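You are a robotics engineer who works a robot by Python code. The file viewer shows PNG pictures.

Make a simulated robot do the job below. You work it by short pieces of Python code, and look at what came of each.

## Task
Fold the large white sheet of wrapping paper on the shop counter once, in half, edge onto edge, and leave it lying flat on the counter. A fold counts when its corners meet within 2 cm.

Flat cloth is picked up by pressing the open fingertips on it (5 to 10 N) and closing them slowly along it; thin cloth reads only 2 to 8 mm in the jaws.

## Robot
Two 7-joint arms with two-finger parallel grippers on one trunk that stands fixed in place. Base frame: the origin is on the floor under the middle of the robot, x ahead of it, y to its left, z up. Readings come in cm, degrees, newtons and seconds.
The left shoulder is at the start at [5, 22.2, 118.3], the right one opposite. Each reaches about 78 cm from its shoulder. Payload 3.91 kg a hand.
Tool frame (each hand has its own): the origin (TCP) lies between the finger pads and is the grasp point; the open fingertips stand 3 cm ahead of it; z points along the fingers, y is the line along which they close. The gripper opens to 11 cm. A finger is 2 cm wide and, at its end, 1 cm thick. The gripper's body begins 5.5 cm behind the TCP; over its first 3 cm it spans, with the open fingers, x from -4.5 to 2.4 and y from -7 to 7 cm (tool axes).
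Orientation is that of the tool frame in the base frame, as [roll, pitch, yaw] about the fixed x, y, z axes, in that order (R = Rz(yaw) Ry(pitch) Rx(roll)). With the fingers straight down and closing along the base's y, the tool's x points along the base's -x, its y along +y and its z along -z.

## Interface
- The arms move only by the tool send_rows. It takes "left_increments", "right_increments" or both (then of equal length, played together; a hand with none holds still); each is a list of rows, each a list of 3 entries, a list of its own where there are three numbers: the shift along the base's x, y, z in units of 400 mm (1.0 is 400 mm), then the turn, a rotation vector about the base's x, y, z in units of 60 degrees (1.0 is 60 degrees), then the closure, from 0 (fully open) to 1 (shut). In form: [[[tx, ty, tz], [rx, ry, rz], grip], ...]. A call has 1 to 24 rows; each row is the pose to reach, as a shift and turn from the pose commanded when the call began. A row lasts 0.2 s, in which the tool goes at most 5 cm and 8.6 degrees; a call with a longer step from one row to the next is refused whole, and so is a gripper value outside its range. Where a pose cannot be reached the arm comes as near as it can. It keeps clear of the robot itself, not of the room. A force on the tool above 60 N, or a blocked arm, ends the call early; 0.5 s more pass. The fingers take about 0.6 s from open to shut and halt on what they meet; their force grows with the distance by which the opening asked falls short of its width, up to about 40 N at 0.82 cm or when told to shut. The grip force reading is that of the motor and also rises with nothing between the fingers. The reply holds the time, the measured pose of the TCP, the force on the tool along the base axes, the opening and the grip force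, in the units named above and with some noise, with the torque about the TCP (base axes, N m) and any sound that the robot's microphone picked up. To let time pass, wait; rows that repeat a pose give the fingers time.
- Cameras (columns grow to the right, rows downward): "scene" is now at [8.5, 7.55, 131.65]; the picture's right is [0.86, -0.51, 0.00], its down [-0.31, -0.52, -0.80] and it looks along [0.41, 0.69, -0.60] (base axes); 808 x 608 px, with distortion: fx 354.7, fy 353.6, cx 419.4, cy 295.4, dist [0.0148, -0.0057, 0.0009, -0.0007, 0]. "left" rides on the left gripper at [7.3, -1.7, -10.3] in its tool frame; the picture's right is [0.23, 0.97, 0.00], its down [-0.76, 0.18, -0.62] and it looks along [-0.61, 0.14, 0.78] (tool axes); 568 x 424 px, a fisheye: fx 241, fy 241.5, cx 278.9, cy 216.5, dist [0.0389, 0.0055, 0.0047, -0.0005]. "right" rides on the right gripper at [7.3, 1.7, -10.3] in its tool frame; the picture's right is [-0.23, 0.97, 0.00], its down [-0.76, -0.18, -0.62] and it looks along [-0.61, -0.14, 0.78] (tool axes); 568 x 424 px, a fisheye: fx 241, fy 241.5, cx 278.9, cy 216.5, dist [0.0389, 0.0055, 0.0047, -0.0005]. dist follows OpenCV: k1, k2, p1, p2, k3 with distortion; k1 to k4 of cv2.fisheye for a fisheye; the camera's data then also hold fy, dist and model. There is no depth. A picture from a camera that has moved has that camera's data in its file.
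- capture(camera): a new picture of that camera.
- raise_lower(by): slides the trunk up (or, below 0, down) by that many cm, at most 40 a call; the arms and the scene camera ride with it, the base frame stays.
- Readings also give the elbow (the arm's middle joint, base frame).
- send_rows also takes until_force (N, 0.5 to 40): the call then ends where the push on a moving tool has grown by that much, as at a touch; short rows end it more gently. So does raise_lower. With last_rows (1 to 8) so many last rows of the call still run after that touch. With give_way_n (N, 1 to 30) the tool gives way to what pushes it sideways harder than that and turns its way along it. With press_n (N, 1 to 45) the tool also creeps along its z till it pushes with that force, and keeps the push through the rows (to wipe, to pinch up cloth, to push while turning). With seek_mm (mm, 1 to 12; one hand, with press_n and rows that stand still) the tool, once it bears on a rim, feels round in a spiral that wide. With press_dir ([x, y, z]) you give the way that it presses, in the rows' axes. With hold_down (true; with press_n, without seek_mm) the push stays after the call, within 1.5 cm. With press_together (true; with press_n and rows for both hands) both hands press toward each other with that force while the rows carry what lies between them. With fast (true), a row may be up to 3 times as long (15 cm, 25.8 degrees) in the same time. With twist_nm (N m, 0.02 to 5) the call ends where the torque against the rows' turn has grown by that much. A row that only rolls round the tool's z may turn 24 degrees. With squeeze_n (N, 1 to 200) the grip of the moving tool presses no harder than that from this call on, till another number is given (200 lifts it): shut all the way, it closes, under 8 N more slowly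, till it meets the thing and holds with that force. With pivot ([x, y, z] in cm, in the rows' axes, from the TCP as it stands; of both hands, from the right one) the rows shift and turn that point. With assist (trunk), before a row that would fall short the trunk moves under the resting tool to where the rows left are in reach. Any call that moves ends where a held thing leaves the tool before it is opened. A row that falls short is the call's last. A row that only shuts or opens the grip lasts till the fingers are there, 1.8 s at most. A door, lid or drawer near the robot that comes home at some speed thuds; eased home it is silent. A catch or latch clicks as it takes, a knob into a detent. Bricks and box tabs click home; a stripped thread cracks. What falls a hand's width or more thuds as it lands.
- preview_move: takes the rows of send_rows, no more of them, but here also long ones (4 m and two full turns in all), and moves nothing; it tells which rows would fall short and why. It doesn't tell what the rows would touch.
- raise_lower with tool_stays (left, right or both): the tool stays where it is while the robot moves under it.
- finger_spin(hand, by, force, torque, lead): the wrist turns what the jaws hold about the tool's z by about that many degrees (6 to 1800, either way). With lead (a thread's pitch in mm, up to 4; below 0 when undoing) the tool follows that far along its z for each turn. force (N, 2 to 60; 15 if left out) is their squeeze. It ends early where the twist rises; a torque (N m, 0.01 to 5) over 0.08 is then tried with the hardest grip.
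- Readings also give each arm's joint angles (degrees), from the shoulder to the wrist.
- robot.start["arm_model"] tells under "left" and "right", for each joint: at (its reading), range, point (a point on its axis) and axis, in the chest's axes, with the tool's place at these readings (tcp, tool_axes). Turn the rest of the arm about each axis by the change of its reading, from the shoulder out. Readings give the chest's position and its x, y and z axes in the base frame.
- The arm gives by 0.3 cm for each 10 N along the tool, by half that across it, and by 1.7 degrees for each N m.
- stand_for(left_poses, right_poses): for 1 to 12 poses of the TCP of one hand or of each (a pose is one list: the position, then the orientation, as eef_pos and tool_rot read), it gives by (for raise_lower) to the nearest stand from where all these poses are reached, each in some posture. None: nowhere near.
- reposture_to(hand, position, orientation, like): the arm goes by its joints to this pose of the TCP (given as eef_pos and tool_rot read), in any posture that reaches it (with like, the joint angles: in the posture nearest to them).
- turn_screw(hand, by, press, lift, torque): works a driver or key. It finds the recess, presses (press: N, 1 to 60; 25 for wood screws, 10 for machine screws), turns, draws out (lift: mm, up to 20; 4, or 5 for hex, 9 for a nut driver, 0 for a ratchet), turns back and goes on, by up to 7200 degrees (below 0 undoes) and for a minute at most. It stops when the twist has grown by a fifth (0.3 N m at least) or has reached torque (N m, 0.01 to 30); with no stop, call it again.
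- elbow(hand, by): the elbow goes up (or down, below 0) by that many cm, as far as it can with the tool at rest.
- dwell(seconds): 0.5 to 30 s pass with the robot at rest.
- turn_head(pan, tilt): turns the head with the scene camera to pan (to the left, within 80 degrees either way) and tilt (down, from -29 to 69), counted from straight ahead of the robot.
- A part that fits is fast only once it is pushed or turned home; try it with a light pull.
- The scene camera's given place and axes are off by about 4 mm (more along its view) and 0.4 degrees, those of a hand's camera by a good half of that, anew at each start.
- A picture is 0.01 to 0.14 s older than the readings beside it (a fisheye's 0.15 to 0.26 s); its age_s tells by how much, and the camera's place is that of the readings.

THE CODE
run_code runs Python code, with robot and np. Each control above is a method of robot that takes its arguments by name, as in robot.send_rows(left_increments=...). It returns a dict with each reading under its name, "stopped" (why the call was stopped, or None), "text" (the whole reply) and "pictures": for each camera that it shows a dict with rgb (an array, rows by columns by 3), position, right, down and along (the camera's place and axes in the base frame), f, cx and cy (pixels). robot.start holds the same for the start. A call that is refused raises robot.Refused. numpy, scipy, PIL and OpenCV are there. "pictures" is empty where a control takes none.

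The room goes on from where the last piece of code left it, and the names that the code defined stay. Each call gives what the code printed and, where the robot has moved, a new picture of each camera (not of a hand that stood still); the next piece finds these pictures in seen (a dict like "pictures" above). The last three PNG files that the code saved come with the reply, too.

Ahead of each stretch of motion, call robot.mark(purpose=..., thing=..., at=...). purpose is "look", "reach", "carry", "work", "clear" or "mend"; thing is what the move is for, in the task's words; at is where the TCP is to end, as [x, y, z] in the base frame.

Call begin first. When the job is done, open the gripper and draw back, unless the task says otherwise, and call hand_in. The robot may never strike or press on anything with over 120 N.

Request:
begin()

```text
The code runs in /workdir/runs/start0.
clock: 0.0
left_eef_pos: [37.15, 39.16, 110.19]
left_tool_rot: [-179.9, 0.0, 179.9]
left_ft_force: [0.2, 0.5, 0.8]
left_ft_torque: [-0.02, 0.02, -0.01]
left_gripper_width: 10.99
left_gripper_force: 0.0
left_joint angles: [-12.0, 118.2, 14.0, 107.3, 116.5, -82.5, 22.0]
left_elbow: [9.78, 48.28, 132.3]
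right_eef_pos: [34.03, 1.94, 110.66]
right_tool_rot: [180.0, 0.0, 179.9]
right_ft_force: [1.1, 0.0, 0.1]
right_ft_torque: [0.0, 0.0, 0.0]
right_gripper_width: 10.99
right_gripper_force: 0.1
right_joint angles: [102.3, 12.3, -80.9, 103.5, -75.5, 98.3, -86.7]
right_elbow: [33.76, -26.89, 124.98]
trunk travel left (down, up): [-42.5, 5.7]
chest position: [0.0, 0.0, 118.29]
chest axes: [[1.0, -0.0002, 0.0], [0.0002, 1.0, 0.0], [0.0, 0.0, 1.0]]
head pan, tilt: [59.3, 37.1]
at 0 s; pictures: scene, right, left
```

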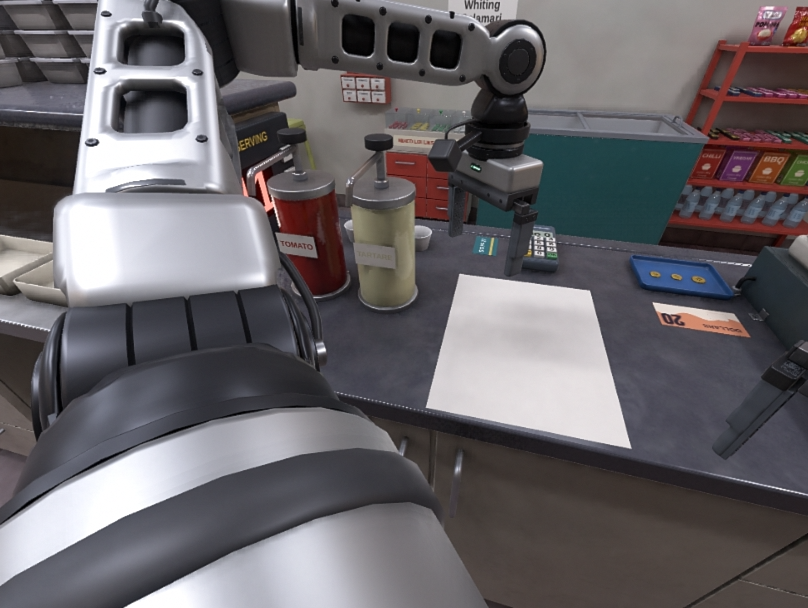

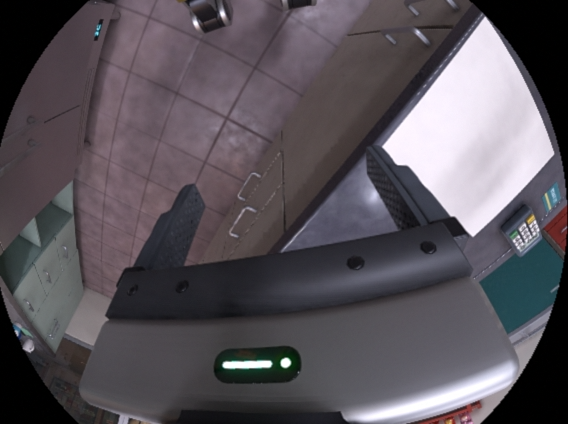

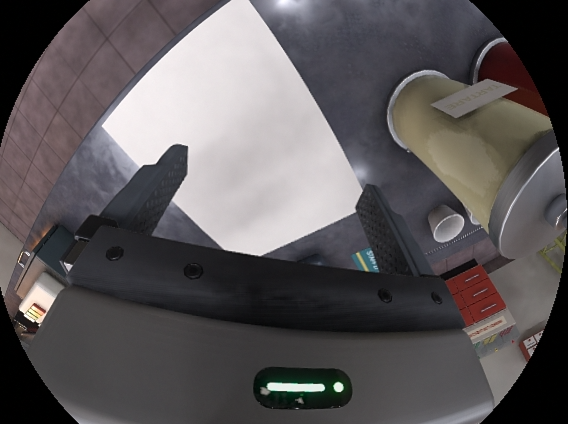

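```python
import cv2, json
from PIL import Image
S=robot.start
print(S.keys())
for k,p in S['pictures'].items():
    print(k,{a:(b if a!='rgb' else b.shape) for a,b in p.items()})
print(json.dumps(S['arm_model'],default=str))
def save(img,name,scale=2,crop=None):
    if crop: img=img[crop[1]:crop[3],crop[0]:crop[2]]
    im=cv2.resize(img,None,fx=scale,fy=scale,interpolation=cv2.INTER_CUBIC)
    Image.fromarray(im).save(name)
P0=S['pictures']
save(P0['scene']['rgb'],'s.png',3,(330,220,808,520))
save(P0['left']['rgb'],'l.png',2.5)
save(P0['right']['rgb'],'r.png',2.5)
```

```text
dict_keys(['stopped', 'text', 'clock', 'left_eef_pos', 'left_tool_rot', 'left_ft_force', 'left_ft_torque', 'left_gripper_width', 'left_gripper_force', 'left_joint angles', 'left_elbow', 'right_eef_pos', 'right_tool_rot', 'right_ft_force', 'right_ft_torque', 'right_gripper_width', 'right_gripper_force', 'right_joint angles', 'right_elbow', 'trunk travel left (down, up)', 'chest position', 'chest axes', 'head pan, tilt', 'pictures', 'arm_model'])
scene {'position': array([  8.5 ,   7.55, 131.65]), 'right': array([ 0.8593, -0.5114,  0.    ]), 'down': array([-0.3083, -0.518 , -0.7979]), 'along': array([ 0.4081,  0.6857, -0.6028]), 'f': 354.7, 'cx': 419.4, 'cy': 295.4, 'fy': 353.6, 'dist': array([ 0.0148, -0.0057,  0.0009, -0.0007,  0.    ]), 'model': 'radial', 'age_s': 0.038, 'rgb': (608, 808, 3)}
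right {'position': array([ 26.73,   3.63, 120.79]), 'right': array([ 2.270e-01,  9.739e-01, -3.000e-04]), 'down': array([ 0.7624, -0.1775,  0.6223]), 'along': array([ 0.606 , -0.1414, -0.7827]), 'f': 241.0, 'cx': 278.9, 'cy': 216.5, 'fy': 241.5, 'dist': array([ 0.0389,  0.0055,  0.0047, -0.0005]), 'model': 'fisheye', 'age_s': 0.201, 'rgb': (424, 568, 3)}
left {'position': array([ 29.86,  37.48, 120.34]), 'right': array([-0.2275,  0.9737, -0.0021]), 'down': array([0.7611, 0.1792, 0.6233]), 'along': array([ 0.6074,  0.1402, -0.782 ]), 'f': 241.0, 'cx': 278.9, 'cy': 216.5, 'fy': 241.5, 'dist': array([ 0.0389,  0.0055,  0.0047, -0.0005]), 'model': 'fisheye', 'age_s': 0.237, 'rgb': (424, 568, 3)}
{"left": {"at": [-12.01, 118.17, 14.05, 107.33, 116.55, -82.5, 22.02], "range": [[-66.0, 170.0], [-23.0, 147.0], [-147.0, 147.0], [2.0, 144.0], [-164.0, 164.0], [-115.0, 115.0], [-172.0, 172.0]], "point": [[5.0, 15.78, 0.0], [5.0, 22.22, 0.0], [5.88, 30.09, 4.12], [9.91, 48.23, 13.75], [19.16, 46.42, 13.44], [37.16, 39.13, 10.88], [37.16, 39.13, 5.38]], "axis": [[0.0, -1.0, 0.0], [0.9781, 0.0, -0.208], [-0.0982, -0.8816, -0.4617], [0.0595, 0.4579, -0.887], [-0.919, 0.372, 0.1304], [-0.3752, -0.927, 0.0002], [-0.0001, 0.0002, 1.0]], "slides": [false, false, false, false, false, false, false], "tcp": [37.16, 39.13, -8.12], "tool_axes": [[-1.0, 0.0002, -0.0001], [0.0002, 1.0, -0.0002], [0.0001, -0.0002, -1.0]]}, "right": {"at": [102.28, 12.34, -80.89, 103.53, -75.46, 98.32, -86.74], "range": [[-66.0, 170.0], [-23.0, 147.0], [-147.0, 147.0], [2.0, 144.0], [-164.0, 164.0], [-115.0, 115.0], [-172.0, 172.0]], "point": [[5.0, -15.78, 0.0], [5.0, -22.22, 0.0], [13.52, -24.13, 1.85], [33.75, -26.66, 6.58], [35.18, -17.52, 8.42], [34.09, 1.83, 11.27], [34.09, 1.83, 5.77]], "axis": [[0.0, -1.0,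 0.0], [0.2127, 0.0, -0.9771], [0.9545, -0.2137, 0.2078], [-0.2431, -0.1547, 0.9576], [-0.0556, 0.9878, 0.1454], [-0.9984, -0.0562, -0.0003], [0.0002, 0.0008, -1.0]], "slides": [false, false, false, false, false, false, false], "tcp": [34.09, 1.84, -7.73], "tool_axes": [[-1.0, 0.0007, -0.0002], [0.0007, 1.0, 0.0008], [0.0002, 0.0008, -1.0]]}}
at 0 s; pictures: s.png, l.png, r.png
```

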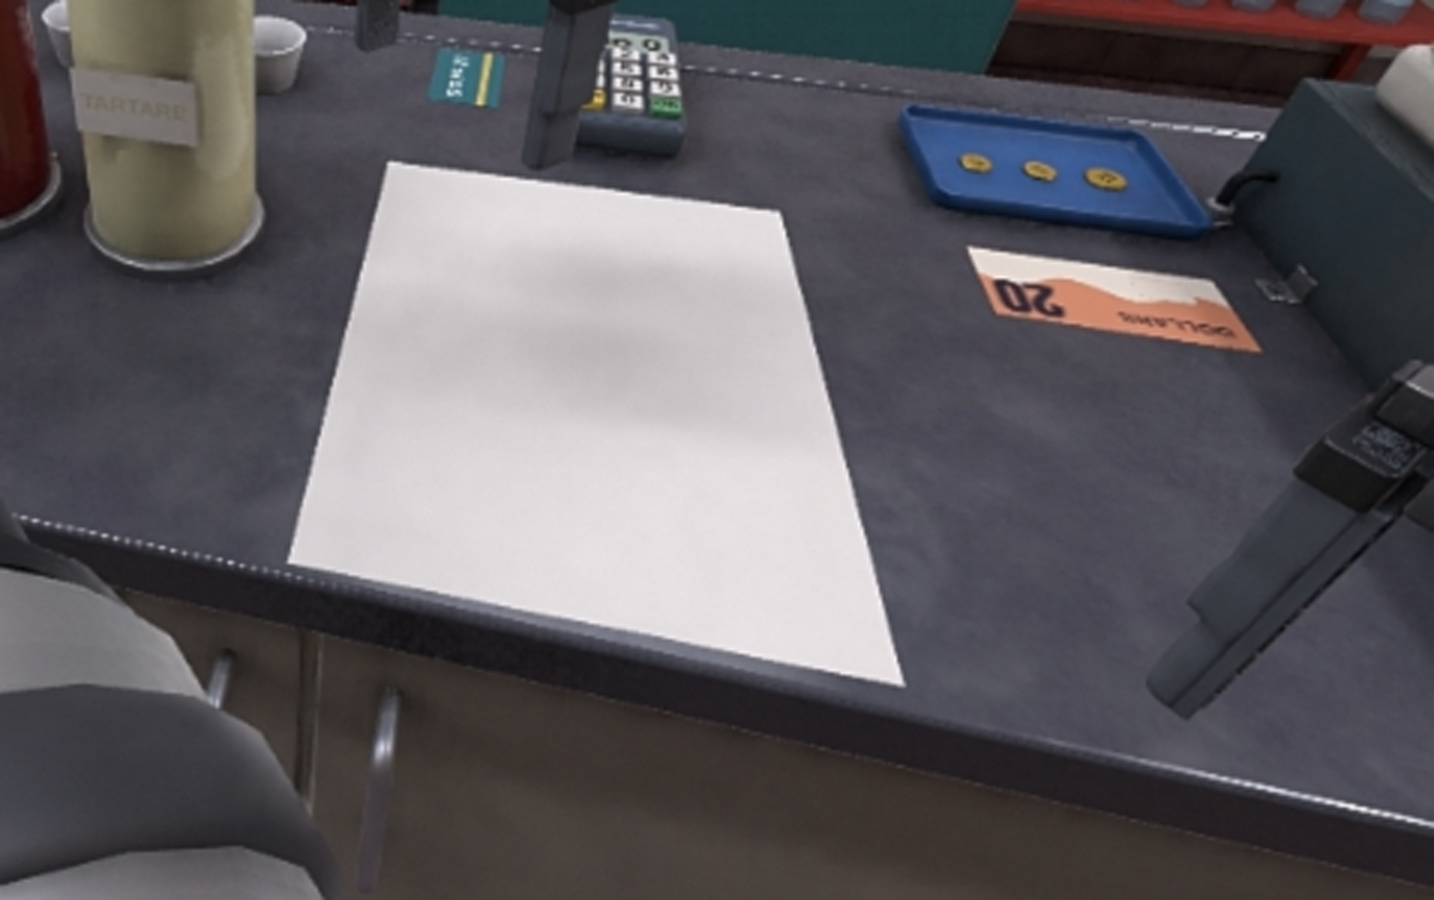

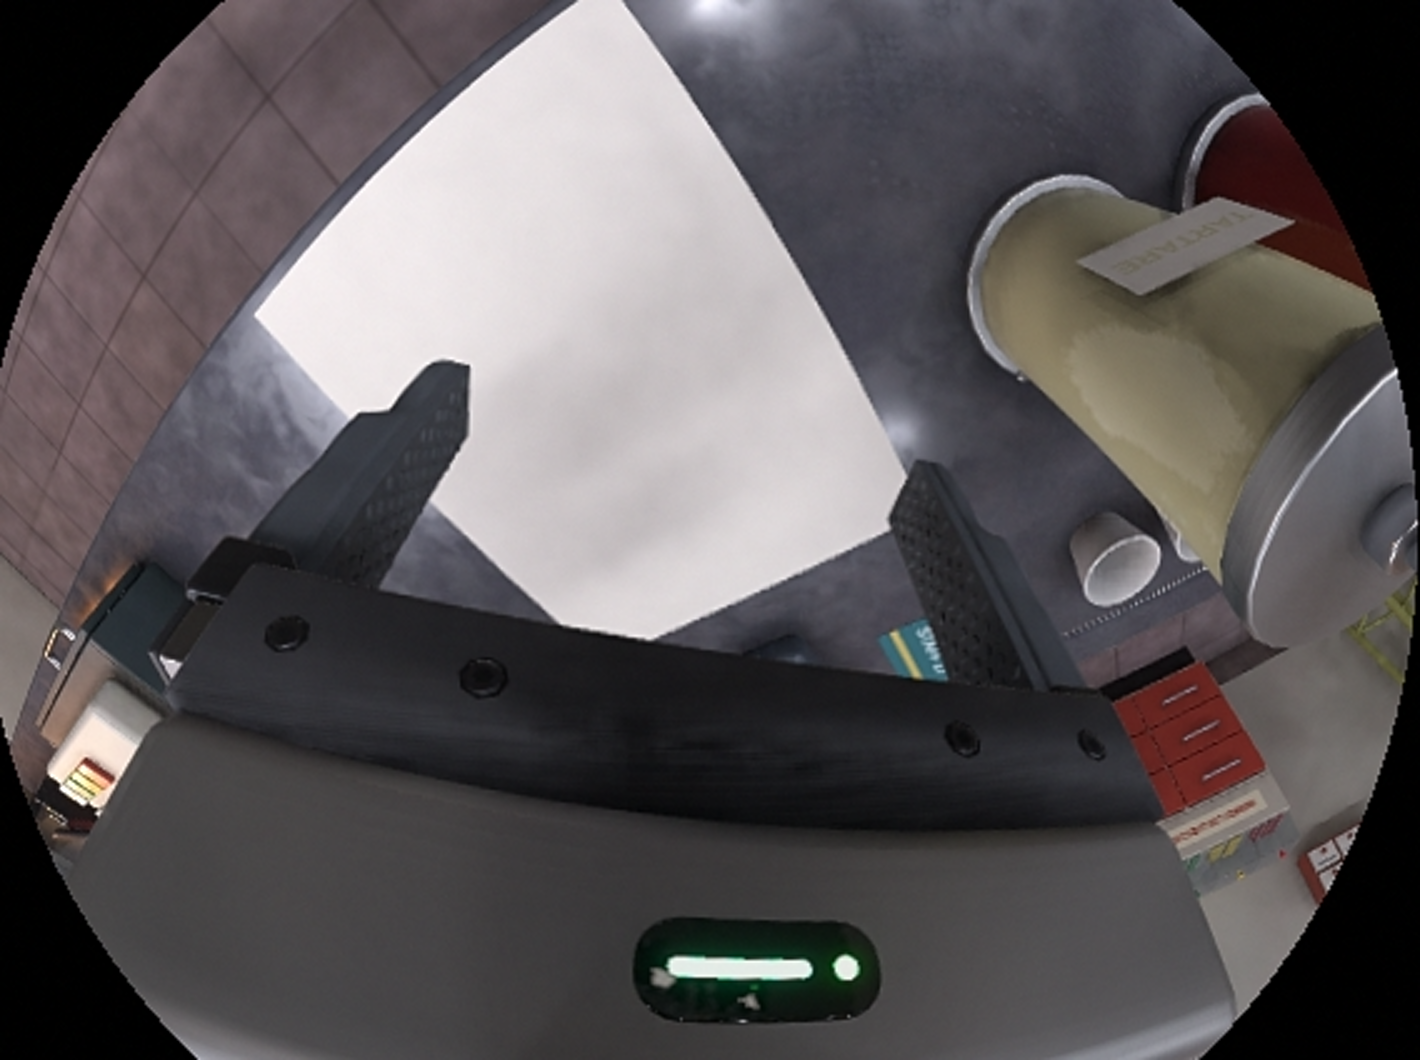

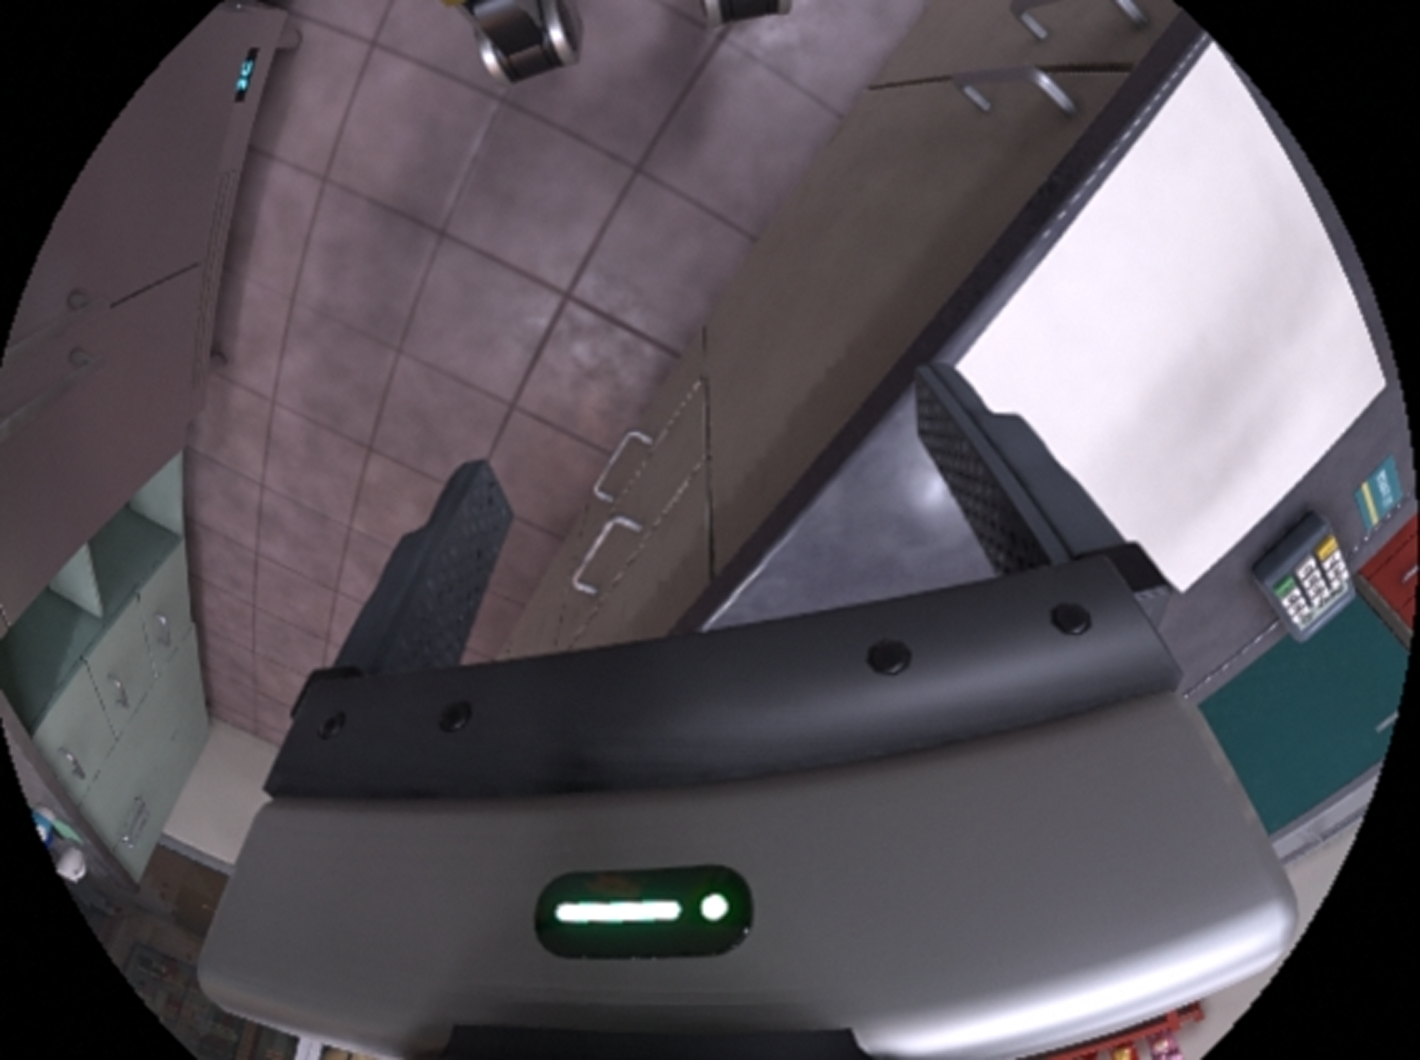

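```python
def Kof(p): return np.array([[p['f'],0,p['cx']],[0,p['fy'],p['cy']],[0,0,1.]])
def Rof(p): return np.stack([p['right'],p['down'],p['along']],1)
def ray(p,uv):
    pts=np.array(uv,float).reshape(-1,1,2)
    if p['model']=='fisheye':
        x=(pts[:,0,0]-p['cx'])/p['f']; y=(pts[:,0,1]-p['cy'])/p['fy']
        td=np.hypot(x,y); t=td.copy(); k=p['dist']
        for _ in range(30):
            t=td/(1+k[0]*t**2+k[1]*t**4+k[2]*t**6+k[3]*t**8)
        d=np.stack([np.sin(t)*x/td,np.sin(t)*y/td,np.cos(t)],1)
    else:
        n=cv2.undistortPoints(pts,Kof(p),np.array(p['dist'])).reshape(-1,2)
        d=np.c_[n,np.ones(len(n))]
    d=d@Rof(p).T
    d/=np.linalg.norm(d,axis=1,keepdims=True)
    return d[0] if np.ndim(uv)==1 else d
def proj(p,X):
    X=np.array(X,float); one=X.ndim==1; X=X.reshape(-1,3)
    c=(X-p['position'])@Rof(p)
    if p['model']=='fisheye':
        r=np.hypot(c[:,0],c[:,1]); t=np.arctan2(r,c[:,2]); k=p['dist']
        td=t*(1+k[0]*t**2+k[1]*t**4+k[2]*t**6+k[3]*t**8)
        uv=np.stack([p['cx']+p['f']*td*c[:,0]/r,p['cy']+p['fy']*td*c[:,1]/r],1)
    else:
        uv=cv2.projectPoints(c,np.zeros(3),np.zeros(3),Kof(p),np.array(p['dist']))[0].reshape(-1,2)
    return uv[0] if one else uv
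def onz(p,uv,z):
    d=ray(p,uv); t=(z-p['position'][2])/d[...,2]
    return p['position']+d*np.expand_dims(t,-1)
def tri(obs):
    A=np.zeros((3,3));b=np.zeros(3)
    for p,uv in obs:
        d=ray(p,uv);M=np.eye(3)-np.outer(d,d);A+=M;b+=M@p['position']
    X=np.linalg.solve(A,b)
    return X,[round(float(np.linalg.norm(np.cross(X-p['position'],ray(p,uv)))),2) for p,uv in obs]
np.set_printoptions(precision=2,suppress=True)
s,l,r=P0['scene'],P0['left'],P0['right']
def up(x,y,sc,ox=0,oy=0): return ((x+.5)/sc-.5+ox,(y+.5)/sc-.5+oy)
sc={'FL':up(389,162,3,330,220),'FR':up(779,212,3,330,220),'NR':up(905,686,3,330,220),'NL':up(289,562,3,330,220)}
print('NR',tri([(s,sc['NR']),(l,up(255,316,2.5))]))
print('FL',tri([(s,sc['FL']),(r,up(1386,382,2.5))]))
print('FL',tri([(s,sc['FL']),(l,up(893,530,2.5))]))
print('FR',tri([(s,sc['FR']),(r,up(1182,592,2.5))]))
print('NL',tri([(s,sc['NL']),(r,up(1211,41,2.5))]))
for z in (90,91,92):
    C={k:onz(s,v,z) for k,v in sc.items()};print(z,C)
    print([np.linalg.norm(C[a]-C[b]) for a,b in (('FL','FR'),('NL','NR'),('FL','NL'),('FR','NR'))])
```

```text
NR (array([42.45, 14.41, 90.9 ]), [0.04, 0.04])
FL (array([47.38, 56.65, 90.11]), [0.33, 0.33])
FL (array([46.44, 53.66, 92.92]), [1.13, 1.13])
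FR (array([67.13, 39.53, 89.22]), [0.27, 0.27])
NL (array([24.11, 32.05, 90.33]), [0.31, 0.31])
90 {'FL': array([47.9 , 57.19, 90.  ]), 'FR': array([66.51, 39.16, 90.  ]), 'NR': array([43.14, 14.57, 90.  ]), 'NL': array([24.45, 32.57, 90.  ])}
[np.float64(25.90956612856931), np.float64(25.947398717171883), np.float64(34.00033826947209), np.float64(33.91609809910577)]
91 {'FL': array([46.95, 56.  , 91.  ]), 'FR': array([65.11, 38.4 , 91.  ]), 'NR': array([42.31, 14.41, 91.  ]), 'NL': array([24.07, 31.97, 91.  ])}
[np.float64(25.287487710116263), np.float64(25.32441195325419), np.float64(33.18400361714382), np.float64(33.10178601989555)]
92 {'FL': array([46.01, 54.81, 92.  ]), 'FR': array([63.72, 37.64, 92.  ]), 'NR': array([41.48, 14.24, 92.  ]), 'NL': array([23.68, 31.37, 92.  ])}
[np.float64(24.665409291663224), np.float64(24.701425189336504), np.float64(32.367668964815564), np.float64(32.28747394068532)]
at 0 s; pictures: none, as the robot has not moved
```

```python
from scipy.spatial.transform import Rotation as Rot
from scipy.optimize import least_squares
Z0=90.3
C={k:onz(s,v,Z0) for k,v in sc.items()}
U=(C['FL']-C['NL']+C['FR']-C['NR']);U/=np.linalg.norm(U)
V=np.array([-U[1],U[0],0]);ZZ=np.array([0,0,1.])
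O=C['NR'].copy();O[2]=0
def W(u,v,z): return O+u*U+v*V+z*ZZ
def toC(X): X=np.array(X)-O; return np.stack([X@U,X@V,X[...,2]],-1)
print(U,V,O,np.degrees(np.arctan2(U[1],U[0])),{k:toC(c) for k,c in C.items()})
def topview(p,z,u0=-8,u1=50,v0=-25,v1=55,res=12):
    vs=np.arange(v1,v0,-1/res);us=np.arange(u1,u0,-1/res)
    vv,uu=np.meshgrid(vs,us)
    X=O+uu[...,None]*U+vv[...,None]*V+z*ZZ
    uv=proj(p,X.reshape(-1,3)).reshape(len(us),len(vs),2).astype(np.float32)
    im=cv2.remap(p['rgb'],uv[...,0],uv[...,1],cv2.INTER_CUBIC)
    im=np.ascontiguousarray(im)
    for u in range(int(np.ceil(u0/5))*5,int(u1)+1,5):
        y=int((u1-u)*res);cv2.line(im,(0,y),(10,y),(255,255,0),1);cv2.putText(im,str(u),(12,y+4),0,.4,(255,255,0))
        for v in range(int(np.ceil(v0/5))*5,int(v1)+1,5):
            x=int((v1-v)*res);cv2.drawMarker(im,(x,y),(0,200,0),cv2.MARKER_CROSS,5)
    for v in range(int(np.ceil(v0/5))*5,int(v1)+1,5):
        x=int((v1-v)*res);cv2.putText(im,str(v),(x-8,12),0,.4,(255,255,0))
    return im
Image.fromarray(topview(s,Z0)).save('ts.png');Image.fromarray(topview(l,Z0)).save('tl.png');Image.fromarray(topview(r,Z0)).save('tr.png')
print('pump base',toC(onz(s,(388,297),Z0)),'tomato',toC(onz(s,(322,284),Z0)))
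print('lid center',[toC(tri([(s,(383,186)),(l,(556,209))])[0])])
print('shoulders',toC([5,22.2,118.3]),toC([5,-22.2,118.3]))
print('hands',toC(S['left_eef_pos']),toC(S['right_eef_pos']))
```

```text
[0.69 0.72 0.  ] [-0.72  0.69  0.  ] [42.89 14.52  0.  ] 46.426137693593446 {'FL': array([33.91, 25.74, 90.3 ]), 'FR': array([33.67,  0.02, 90.3 ]), 'NR': array([ 0. ,  0. , 90.3]), 'NL': array([ 0.15, 25.76, 90.3 ])}
pump base [22.78 38.02 90.3 ] tomato [24.   52.26 90.3 ]
lid center [array([ 22.5 ,  37.54, 112.27])]
shoulders [-20.56  32.74 118.3 ] [-52.72   2.14 118.3 ]
hands [ 13.89  21.14 110.19] [-15.23  -2.25 110.66]
at 0 s; pictures: ts.png, tl.png, tr.png
```

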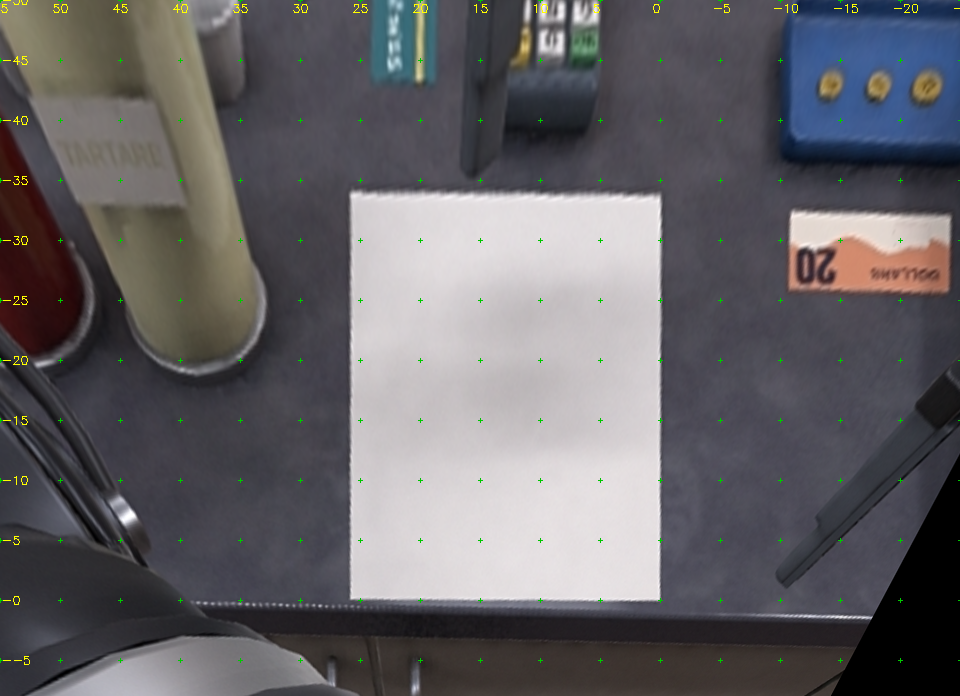

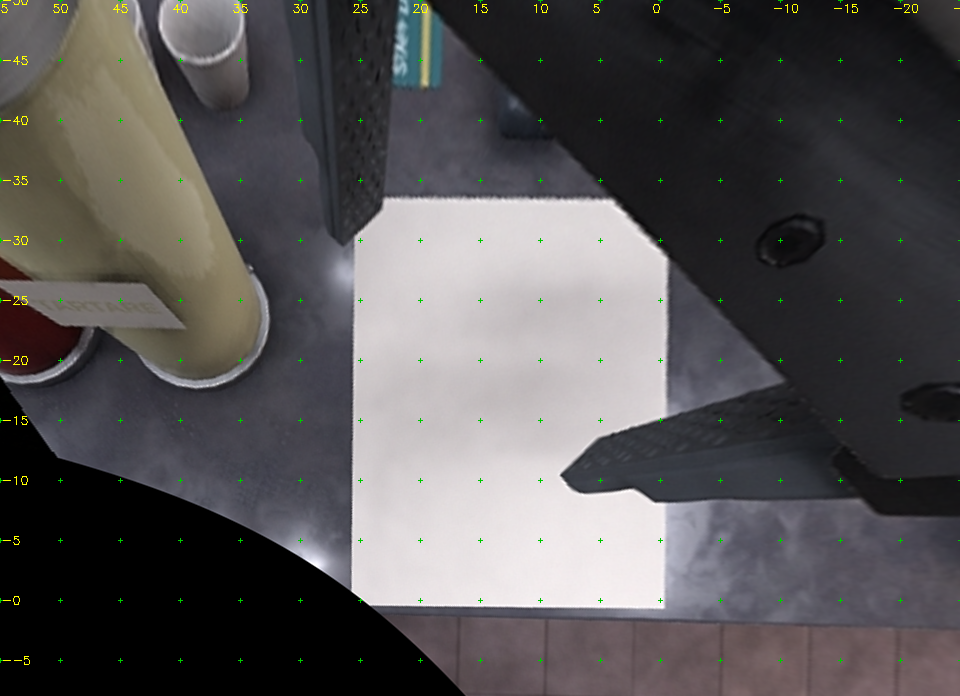

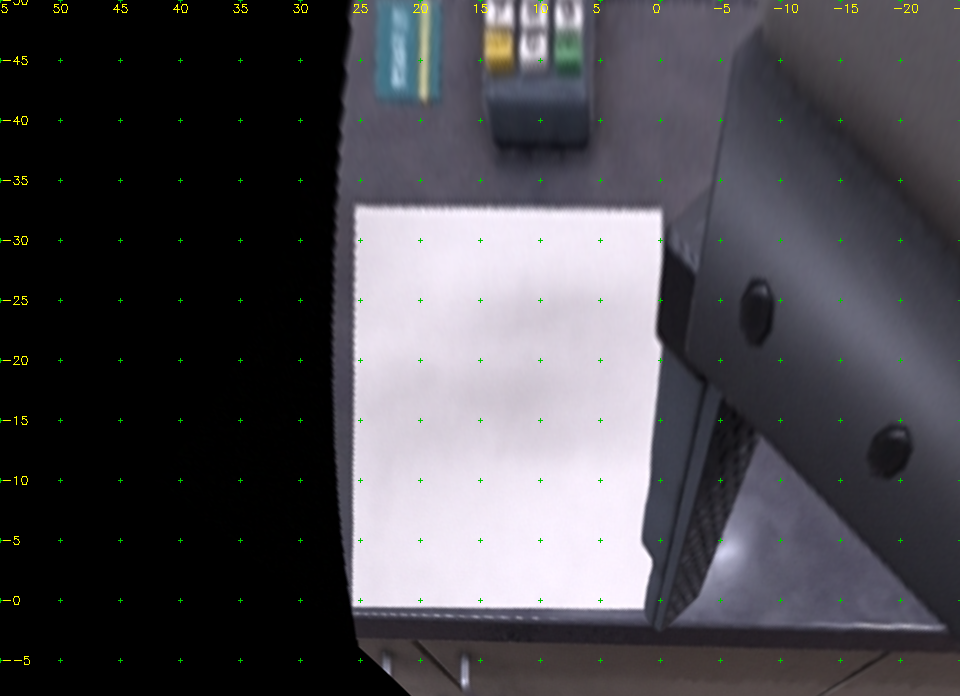

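```python
def Rtool(lam,th):
    # lam: fingers lean forward (+u); th: fingers lean to +v (body toward -v)
    R0=np.stack([-U,V,-ZZ],1)
    return Rot.from_rotvec(U*np.radians(th)).as_matrix()@Rot.from_rotvec(-V*np.radians(lam)).as_matrix()@R0
def pose_tip(u,v,z,lam,th):
    R=Rtool(lam,th); return W(u,v,z)-3*R[:,2],R
def cur(rd,h): return np.array(rd[h+'_eef_pos']),Rot.from_euler('xyz',rd[h+'_tool_rot'],degrees=True).as_matrix()
def row(p0,p,g):
    return [list(map(float,(p[0]-p0[0])/40)),list(map(float,Rot.from_matrix(p[1]@p0[1].T).as_rotvec()/np.radians(60))),float(g)]
def G(w): return float(np.clip(1-w/11,0,1))
def lerp(a,b,t,tr=None):
    tr=t if tr is None else tr
    return a[0]+(b[0]-a[0])*t,Rot.from_rotvec(Rot.from_matrix(b[1]@a[1].T).as_rotvec()*tr).as_matrix()@a[1]
def eul(p): return list(map(float,p[0]))+list(map(float,Rot.from_matrix(p[1]).as_euler('xyz',degrees=True)))
print(toC(Rtool(15,40)[:,2]+O))
L0,R0=cur(S,'left'),cur(S,'right')
key=[(12.8,94,0),(12.8,90.3,0),(20,102,5),(16,96,25),(11,91.5,40),(9,94,40)]
for lamL,lamR,uL in ((15,10,30),(20,10,30)):
    Lr=[row(L0,pose_tip(uL,v,z,lamL,th),G(8)) for v,z,th in key]
    Rr=[row(R0,pose_tip(3,v,z,lamR,th),G(8)) for v,z,th in key]
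    pv=robot.preview_move(left_increments=Lr,right_increments=Rr)
    print(pv['text']);print({k:v for k,v in pv.items() if k not in('text','pictures')})
```

```text
[ 0.26  0.62 -0.74]
left hand would fall short: row 5, 6 (row 5: joint 1, 2 at its end (1 is at the shoulder); short by 6.9 cm and 14.0 degrees; the last pose is in reach with the trunk moved by -5.0 cm; with assist the robot looks for a place from which the rows are in reach)
right hand would fall short: row 1, 2, 3, 4 (row 1: joint 2 at its end (1 is at the shoulder); short by 3.0 cm and 5.0 degrees; another posture of the arm reaches the last pose; with assist the robot looks for a place from which the rows are in reach)
{'stopped': None, 'left hand would fall short': 'row 5, 6 (row 5: joint 1, 2 at its end (1 is at the shoulder); short by 6.9 cm and 14.0 degrees; the last pose is in reach with the trunk moved by -5.0 cm; with assist the robot looks for a place from which the rows are in reach)', 'right hand would fall short': 'row 1, 2, 3, 4 (row 1: joint 2 at its end (1 is at the shoulder); short by 3.0 cm and 5.0 degrees; another posture of the arm reaches the last pose; with assist the robot looks for a place from which the rows are in reach)'}
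left hand would fall short: row 5, 6 (row 5: joint 1, 2 at its end (1 is at the shoulder); short by 6.1 cm and 13.0 degrees; another posture of the arm reaches the last pose; with assist the robot looks for a place from which the rows are in reach)
right hand would fall short: row 1, 2, 3, 4 (row 1: joint 2 at its end (1 is at the shoulder); short by 3.0 cm and 5.0 degrees; another posture of the arm reaches the last pose; with assist the robot looks for a place from which the rows are in reach)
{'stopped': None, 'left hand would fall short': 'row 5, 6 (row 5: joint 1, 2 at its end (1 is at the shoulder); short by 6.1 cm and 13.0 degrees; another posture of the arm reaches the last pose; with assist the robot looks for a place from which the rows are in reach)', 'right hand would fall short': 'row 1, 2, 3, 4 (row 1: joint 2 at its end (1 is at the shoulder); short by 3.0 cm and 5.0 degrees; another posture of the arm reaches the last pose; with assist the robot looks for a place from which the rows are in reach)'}
at 0 s; pictures: scene
```

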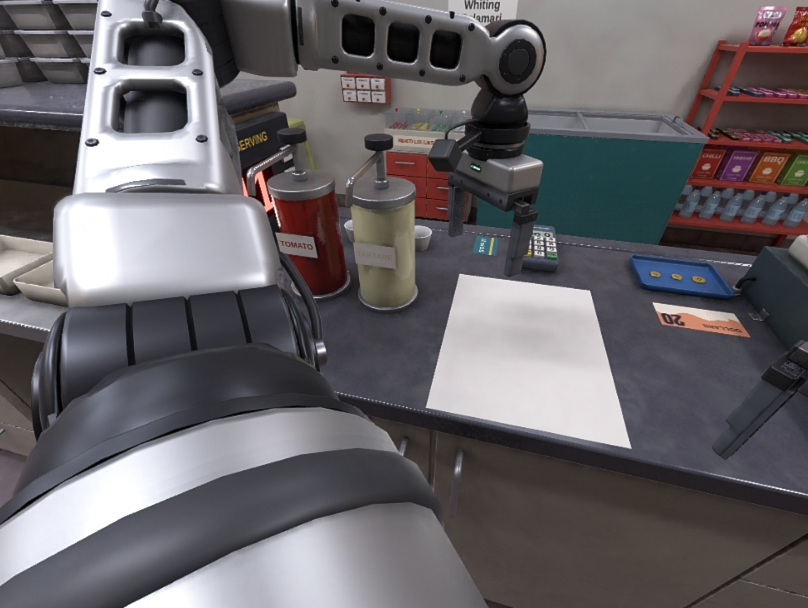

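```python
AM=S['arm_model']
def rotm(a,t):
    K=np.array([[0,-a[2],a[1]],[a[2],0,-a[0]],[-a[1],a[0],0]]);return np.eye(3)+np.sin(t)*K+(1-np.cos(t))*K@K
AX={h:[np.array(a)/np.linalg.norm(a) for a in AM[h]['axis']] for h in AM}
def fk(h,q,cz=118.29):
    m=AM[h];R=np.eye(3);t=np.array([0,0,cz]);pts=[];axs=[]
    for i in range(7):
        p=np.array(m['point'][i]);pts.append(R@p+t);axs.append(R@AX[h][i])
        Ri=rotm(AX[h][i],np.radians(q[i]-m['at'][i]))
        t=t+R@(p-Ri@p);R=R@Ri
    return R@np.array(m['tcp'])+t,R@np.array(m['tool_axes']).T,np.array(pts),np.array(axs)
def ik(h,p,q0,cz=118.29,margin=2,it=150):
    rg=np.array(AM[h]['range']);lo,hi=rg[:,0]+margin,rg[:,1]-margin;lo[3]=max(lo[3],10)
    q=np.clip(np.array(q0,float),lo,hi)
    for k in range(it):
        x,R,pts,axs=fk(h,q,cz)
        e=np.r_[p[0]-x,20*Rot.from_matrix(p[1]@R.T).as_rotvec()]
        if np.linalg.norm(e)<.02:break
        J=np.vstack([np.cross(axs,x-pts).T,20*axs.T]);free=np.ones(7,bool)
        for _ in range(3):
            Jf=J*free;dq=np.degrees(Jf.T@np.linalg.solve(Jf@Jf.T+1.0*np.eye(6),e))
            bad=((q<=lo+1e-6)&(dq<0))|((q>=hi-1e-6)&(dq>0))
            if not bad.any():break
            free&=~bad
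        dq*=min(1,8/np.abs(dq).max());q=np.clip(q+dq,lo,hi)
    return q,np.linalg.norm(e)
qL,qR=S['left_joint angles'],S['right_joint angles']
print(fk('left',qL)[0],fk('right',qR)[0])
print('RIGHT')
for cz in (118.29,112,106):
  for (v,z,th) in [(12.8,90.3,0),(12.8,102,0),(18,102,5),(5,91.5,35),(11,91.5,40)]:
    out=[]
    for lam in (10,15,20,25,30,35):
        q,e=ik('right',pose_tip(3,v,z,lam,th),qR,cz);out.append(round(e,1))
    print(cz,v,z,th,out,q.round())
print('LEFT')
for cz in (118.29,112,106):
  for (v,z,th) in [(12.8,90.3,0),(12.8,102,0),(18,102,5),(5,91.5,0),(5,91.5,20),(11,91.5,20),(11,91.5,40),(15,91.5,-35)]:
    out=[];o2=[]
    for lam in (0,10,20,30):
        q,e=ik('left',pose_tip(30,v,z,lam,th),qL,cz);out.append(round(e,1))
        q2,e=ik('left',pose_tip(30,v,z,lam,th),[90,45,-90,60,100,-70,20],cz);o2.append(round(e,1))
    print(cz,v,z,th,np.array(out),q.round(),np.array(o2),q2.round())
```

```text
[ 37.17  39.17 110.17] [ 34.1    1.87 110.57]
RIGHT
118.29 12.8 90.3 0 [np.float64(3.0), np.float64(2.0), np.float64(0.9), np.float64(0.0), np.float64(0.0), np.float64(0.0)] [  86.  -19. -106.   86. -127.   60. -107.]
118.29 12.8 102 0 [np.float64(3.0), np.float64(1.9), np.float64(0.9), np.float64(0.0), np.float64(0.0), np.float64(0.0)] [  98.  -17.  -92.   89. -114.   69. -114.]
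118.29 18 102 5 [np.float64(5.0), np.float64(3.9), np.float64(2.9), np.float64(2.2), np.float64(1.4), np.float64(0.7)] [  91.  -21.  -88.   88. -119.   72. -112.]
118.29 5 91.5 35 [np.float64(0.0), np.float64(0.0), np.float64(0.0), np.float64(0.0), np.float64(0.0), np.float64(0.0)] [  69.    7.  -88.   87. -103.   41. -139.]
118.29 11 91.5 40 [np.float64(0.0), np.float64(0.0), np.float64(0.0), np.float64(0.0), np.float64(0.0), np.float64(0.0)] [  68.    2.  -90.   87. -108.   37. -130.]
112 12.8 90.3 0 [np.float64(3.0), np.float64(1.9), np.float64(0.9), np.float64(0.0), np.float64(0.0), np.float64(0.0)] [  93.  -17.  -99.   89. -120.   65. -110.]
112 12.8 102 0 [np.float64(3.0), np.float64(1.9), np.float64(0.8), np.float64(0.0), np.float64(0.0), np.float64(0.0)] [ 104.  -16.  -85.   87. -107.   73. -118.]
112 18 102 5 [np.float64(4.9), np.float64(3.9), np.float64(2.9), np.float64(1.9), np.float64(1.2), np.float64(0.3)] [ 112.  -21.  -90.   85.  -99.   63. -111.]
112 5 91.5 35 [np.float64(0.0), np.float64(0.0), np.float64(0.0), np.float64(0.0), np.float64(0.0), np.float64(0.0)] [  74.    8.  -83.   90. -101.   48. -136.]
112 11 91.5 40 [np.float64(0.0), np.float64(0.0), np.float64(0.0), np.float64(0.0), np.float64(0.0), np.float64(0.0)] [  73.    2.  -85.   92. -105.   44. -126.]
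106 12.8 90.3 0 [np.float64(3.1), np.float64(1.9), np.float64(0.8), np.float64(0.0), np.float64(0.0), np.float64(0.0)] [  99.  -16.  -92.   89. -113.   69. -114.]
106 12.8 102 0 [np.float64(3.3), np.float64(2.0), np.float64(0.9), np.float64(0.0), np.float64(0.0), np.float64(0.0)] [ 109.  -17.  -79.   83. -101.   78. -123.]
106 18 102 5 [np.float64(4.9), np.float64(3.8), np.float64(2.8), np.float64(1.7), np.float64(0.8), np.float64(0.0)] [ 119.  -21.  -85.   80.  -90.   67. -117.]
106 5 91.5 35 [np.float64(0.0), np.float64(0.0), np.float64(0.0), np.float64(0.0), np.float64(0.0), np.float64(0.0)] [  79.    7.  -77.   91.  -97.   54. -134.]
106 11 91.5 40 [np.float64(0.0), np.float64(0.0), np.float64(0.0), np.float64(0.0), np.float64(0.0), np.float64(0.0)] [  78.    2.  -79.   93. -101.   50. -124.]
LEFT
118.29 12.8 90.3 0 [1.6 0.  0.  0. ] [-58. 140.  16.  87.  84. -38.  95.] [0. 0. 0. 0.] [  89.   61. -105.   87.   59.  -67.   83.]
118.29 12.8 102 0 [0. 0. 0. 0.] [-41. 139.  15.  90.  97. -49.  80.] [0. 0. 0. 0.] [ 102.   63. -101.   90.   67.  -81.   75.]
118.29 18 102 5 [0. 0. 0. 0.] [-36. 133.  12.  94.  92. -54.  77.] [0. 0. 0. 0.] [ 103.   70. -102.   94.   65.  -85.   70.]
118.29 5 91.5 0 [4.6 2.9 1.8 1.3] [-64. 145.  27.  79.  88. -44.  91.] [0. 0. 0. 0.] [  90.   47. -106.   75.   63.  -69.   83.]
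118.29 5 91.5 20 [8.6 7.2 6.1 5.4] [-64. 145.  31.  81.  85. -58.  84.] [2.4 0.1 0.  0. ] [  90.   33. -111.   58.   67.  -82.   73.]
118.29 11 91.5 20 [5.5 3.9 2.7 2. ] [-64. 145.  26.  80.  86. -59.  83.] [0. 0. 0. 0.] [  92.   45. -111.   73.   63.  -83.   76.]
118.29 11 91.5 40 [10.   8.6  7.3  6.4] [-64. 145.  29.  83.  82. -70.  77.] [3.  0.7 0.  0. ] [  89.   31. -117.   56.   64.  -93.   66.]
118.29 15 91.5 -35 [0.1 0.  0.  0. ] [-52. 106.  22.  97.  57. -19. 105.] [0. 0. 0. 0.] [ 77.  83. -96.  97.  61. -30.  89.]
112 12.8 90.3 0 [0. 0. 0. 0.] [-48. 139.  15.  90.  91. -44.  87.] [0. 0. 0. 0.] [  96.   63. -103.   90.   63.  -75.   79.]
112 12.8 102 0 [0. 0. 0. 0.] [-34. 140.  17.  87. 103. -56.  72.] [0. 0. 0. 0.] [109.  62. -99.  87.  70. -88.  70.]
112 18 102 5 [0. 0. 0. 0.] [-29. 135.  13.  91.  98. -61.  69.] [0. 0. 0. 0.] [110.  68. -99.  91.  68. -92.  66.]
112 5 91.5 0 [2.9 1.1 0.  0. ] [-59. 145.  31.  77.  93. -53.  84.] [0. 0. 0. 0.] [  97.   48. -104.   77.   67.  -76.   80.]
112 5 91.5 20 [7.  5.5 4.2 3.2] [-64. 145.  40.  75.  85. -70.  77.] [2.2 0.  0.  0. ] [  97.   34. -110.   61.   68.  -88.   70.]
112 11 91.5 20 [3.8 2.1 0.6 0. ] [-62. 145.  33.  76.  89. -70.  76.] [0. 0. 0. 0.] [  99.   47. -110.   76.   65.  -89.   72.]
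112 11 91.5 40 [8.2 6.6 5.2 4. ] [-64. 145.  36.  78.  81. -82.  71.] [2.5 0.2 0.  0. ] [  96.   33. -117.   61.   65.  -98.   63.]
112 15 91.5 -35 [0. 0. 0. 0.] [-30. 106.  10. 101.  74. -25.  90.] [0. 0. 0. 0.] [ 85.  86. -94. 101.  69. -39.  81.]
106 12.8 90.3 0 [0. 0. 0. 0.] [-40. 139.  15.  89.  97. -50.  79.] [0. 0. 0. 0.] [ 103.   63. -101.   89.   67.  -82.   74.]
106 12.8 102 0 [0. 0. 0. 0.] [-30. 141.  18.  82. 109. -63.  65.] [0. 0. 0. 0.] [115.  59. -97.  82.  73. -94.  66.]
106 18 102 5 [0. 0. 0. 0.] [-24. 137.  15.  87. 104. -67.  62.] [0. 0. 0. 0.] [116.  65. -97.  87.  70. -99.  61.]
106 5 91.5 0 [2.1 0.2 0.  0. ] [-53. 145.  31.  76.  99. -59.  78.] [0. 0. 0. 0.] [ 103.   48. -102.   76.   70.  -82.   76.]
106 5 91.5 20 [6.3 4.6 3.1 1.9] [-64. 145.  50.  70.  84. -81.  71.] [2.4 0.1 0.  0. ] [ 103.   34. -109.   61.   70.  -93.   66.]
106 11 91.5 20 [3.  1.1 0.  0. ] [-55. 145.  33.  76.  92. -75.  71.] [0. 0. 0. 0.] [ 105.   47. -108.   76.   67.  -95.   68.]
106 11 91.5 40 [7.1 5.4 3.8 2.3] [-64. 145.  45.  73.  79. -92.  64.] [2.5 0.1 0.  0. ] [ 103.   34. -116.   62.   66. -103.   59.]
106 15 91.5 -35 [0. 0. 0. 0.] [-17. 106.   7. 102.  84. -34.  81.] [0. 0. 0. 0.] [ 92.  86. -90. 102.  75. -49.  77.]
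at 0 s; pictures: none, as the robot has not moved
```

```python
def lim(h,u,z,lam,th,cz=118.29,margin=2):
    q0=qL if h=='left' else qR
    a,b=(25,-25) if h=='left' else (-20,25)   # a feasible side
    if h=='left': a=12.8+22*np.sin(np.radians(th))+8
    else: a=12.8+22*np.sin(np.radians(th))-15
    q,e=ik(h,pose_tip(u,a,z,lam,th),q0,cz,margin)
    if e>.1: return np.nan
    st=-.5 if h=='left' else .5
    v=a
    while abs(v)<40:
        q2,e=ik(h,pose_tip(u,v+st,z,lam,th),q,cz,margin,60)
        if e>.1:break
        v+=st;q=q2
    return v
for z,th in [(90.7,0),(100,0),(102,-30),(100,-45),(96,-40),(92,-35),(92,-25)]:
    print('z',z,'th',th,'right max v (lam 22,26,30,35):',np.array([lim('right',3.2,z,lam,th) for lam in (22,26,30,35)]),
      ' left min v (lam 15,22,30) u28:',np.array([lim('left',28,z,lam,th) for lam in (15,22,30)]),'cz112',np.array([lim('left',28,z,lam,th,112) for lam in (15,22,30)]))
```

```text
z 90.7 th 0 right max v (lam 22,26,30,35): [11.8 13.3 14.8 15.8]  left min v (lam 15,22,30) u28: [8.3 7.3 6.8] cz112 [4.3 3.3 2.8]
z 100 th 0 right max v (lam 22,26,30,35): [11.8 13.3 14.3 15.3]  left min v (lam 15,22,30) u28: [3.3 2.3 1.3] cz112 [ 2.3  1.3 -0.2]
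z 102 th -30 right max v (lam 22,26,30,35): [1.8 3.3 4.8 6.3]  left min v (lam 15,22,30) u28: [-6.7 -7.7 -7.7] cz112 [-8.2 -9.2 -9.7]
z 100 th -45 right max v (lam 22,26,30,35): [-2.26 -0.76  0.74  2.74]  left min v (lam 15,22,30) u28: [-8.76 -9.76 -9.26] cz112 [-11.76 -12.26 -12.26]
z 96 th -40 right max v (lam 22,26,30,35): [-1.34  0.66  2.16  4.16]  left min v (lam 15,22,30) u28: [-5.34 -6.34 -6.34] cz112 [-9.34 -9.84 -9.84]
z 92 th -35 right max v (lam 22,26,30,35): [0.18 2.18 3.68 5.68]  left min v (lam 15,22,30) u28: [-0.82 -2.32 -1.82] cz112 [-6.32 -7.32 -6.82]
z 92 th -25 right max v (lam 22,26,30,35): [3.5 5.  6.5 8.5]  left min v (lam 15,22,30) u28: [ 0. -1. -1.] cz112 [-4. -5. -5.]
at 0 s; pictures: none, as the robot has not moved
```

```python
LAM={'left':20,'right':27};UU={'left':28.5,'right':3.4}
def ss(t): return t*t*(3-2*t)
N=12
goal={h:pose_tip(UU[h],12.8,94.3,LAM[h],0) for h in LAM}
st={'left':L0,'right':R0}
path={}
for h in LAM:
    ps=[]
    for i in range(1,N+1):
        t=i/N;p=lerp(st[h],goal[h],ss(t))
        p[0][2]=st[h][0][2]+(goal[h][0][2]-st[h][0][2])*ss(t**1.25)
        ps.append(p)
    path[h]=ps
rowsA={h:[row(st[h],p,G(11-3*ss((i+1)/N))) for i,p in enumerate(path[h])] for h in LAM}
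later=[(12.8,90.7,0),(11,96,-5),(6,101,-15),(0,103,-28),(-5.5,102,-38),(-3,98,-38),(1,94.5,-34),(3.5,92,-30),(6,96,-30)]
pv=robot.preview_move(**{h+'_increments':rowsA[h]+[row(st[h],pose_tip(UU[h],v,z,LAM[h],th),1) for v,z,th in later] for h in LAM})
print(pv['text'])
d=ray(s,(378,135));t=np.linalg.norm((W(23.5,38.2,0)-s['position'])[:2])/np.linalg.norm(d[:2]);print('pump top',toC(s['position']+t*d))
for h,q in (('left',qL),('right',qR)):
    for p in path[h][1::2]+[pose_tip(UU[h],v,z,LAM[h],th) for v,z,th in later]:
        q,e=ik(h,p,q);x,R,pts,_=fk(h,q);print(h,round(e,2),q.round(),'elbow',toC(pts[3]).round(),'wrist',toC(pts[5]).round())
```

```text
right hand would fall short: row 21 (row 21: joint 2 at its end (1 is at the shoulder); short by 0.9 cm and 0.0 degrees; no clear posture reaches the last pose from here; it does with the tool turned by [7.0, 12.0, 6.0] degrees about the base axes; with assist the robot looks for a place from which the rows are in reach)
pump top [ 23.53  38.13 119.25]
left 0.0 [-14. 119.  14. 106. 116. -80.  25.] elbow [  2.  46. 132.] wrist [ 14.  21. 129.]
left 0.0 [-20. 122.  15. 103. 114. -73.  32.] elbow [  3.  45. 133.] wrist [ 16.  20. 127.]
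left 0.0 [-29. 126.  16.  99. 111. -63.  44.] elbow [  4.  41. 133.] wrist [ 17.  18. 124.]
left 0.0 [-40. 132.  17.  93. 108. -54.  57.] elbow [  5.  37. 133.] wrist [ 19.  15. 120.]
left 0.0 [-48. 136.  17.  87. 107. -48.  68.] elbow [  6.  34. 131.] wrist [ 20.  14. 117.]
left 0.0 [-52. 138.  17.  84. 106. -46.  73.] elbow [  7.  32. 131.] wrist [ 21.  13. 115.]
left 0.0 [-57. 139.  17.  83. 105. -41.  75.] elbow [  7.  31. 129.] wrist [ 21.  13. 111.]
left 0.01 [-50. 137.  19.  84. 108. -45.  72.] elbow [  6.  33. 131.] wrist [ 21.  13. 117.]
left 0.01 [-48. 136.  25.  82. 112. -44.  71.] elbow [  6.  34. 132.] wrist [ 21.  11. 121.]
left 0.01 [-52. 137.  31.  80. 115. -35.  72.] elbow [  7.  33. 131.] wrist [ 21.  10. 121.]
left 0.0 [-60. 139.  36.  76. 117. -25.  75.] elbow [  7.  30. 129.] wrist [ 21.   7. 118.]
left 0.0 [-61. 136.  32.  79. 114. -19.  76.] elbow [  8.  32. 128.] wrist [ 21.  10. 114.]
left 0.0 [-61. 134.  27.  83. 110. -17.  76.] elbow [  8.  33. 127.] wrist [ 21.  13. 112.]
left 0.0 [-61. 134.  23.  83. 108. -17.  77.] elbow [  8.  33. 127.] wrist [ 21.  14. 110.]
left 0.02 [-52. 128.  22.  88. 108. -23.  74.] elbow [  7.  37. 128.] wrist [ 21.  16. 114.]
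right 0.0 [102.   9. -81. 102. -78.  97. -89.] elbow [-35. -21. 125.] wrist [-15.  -1. 129.]
right 0.0 [101.   3. -83. 100. -85.  93. -94.] elbow [-32. -19. 124.] wrist [-13.   2. 127.]
right 0.01 [  99.   -5.  -87.   96.  -94.   86. -102.] elbow [-29. -16. 123.] wrist [-11.   6. 124.]
right 0.0 [  95.  -12.  -92.   89. -103.   78. -110.] elbow [-27. -13. 121.] wrist [ -9.  10. 120.]
right 0.0 [  92.  -18.  -96.   83. -109.   70. -117.] elbow [-26. -10. 119.] wrist [ -7.  12. 116.]
right 0.0 [  90.  -21.  -98.   80. -112.   67. -120.] elbow [-25.  -9. 118.] wrist [ -7.  13. 114.]
right 0.01 [  84.  -21. -101.   78. -117.   65. -120.] elbow [-25.  -9. 115.] wrist [ -7.  13. 110.]
right 0.01 [  91.  -20.  -96.   80. -113.   72. -122.] elbow [-25.  -9. 119.] wrist [ -7.  13. 116.]
right 0.01 [  99.  -18.  -95.   81. -111.   79. -127.] elbow [-26. -10. 123.] wrist [ -7.  11. 120.]
right 0.01 [ 104.  -15.  -99.   82. -113.   83. -132.] elbow [-27. -11. 125.] wrist [ -7.   9. 120.]
right 0.0 [ 105.  -13. -105.   83. -119.   83. -134.] elbow [-27. -12. 125.] wrist [ -7.   7. 117.]
right 0.0 [ 101.  -18. -109.   82. -121.   83. -129.] elbow [-26. -10. 123.] wrist [ -7.   9. 113.]
right 0.01 [  91.  -21. -106.   79. -127.   85. -128.] elbow [-25.  -9. 118.] wrist [ -7.  12. 111.]
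right 0.02 [  77.  -21.  -97.   77. -141.   91. -133.] elbow [-26.  -8. 112.] wrist [ -7.  13. 109.]
right 1.46 [  78.  -21.  -91.   81. -141.   96. -134.] elbow [-25.  -8. 113.] wrist [ -7.  14. 113.]
at 0 s; pictures: scene
```

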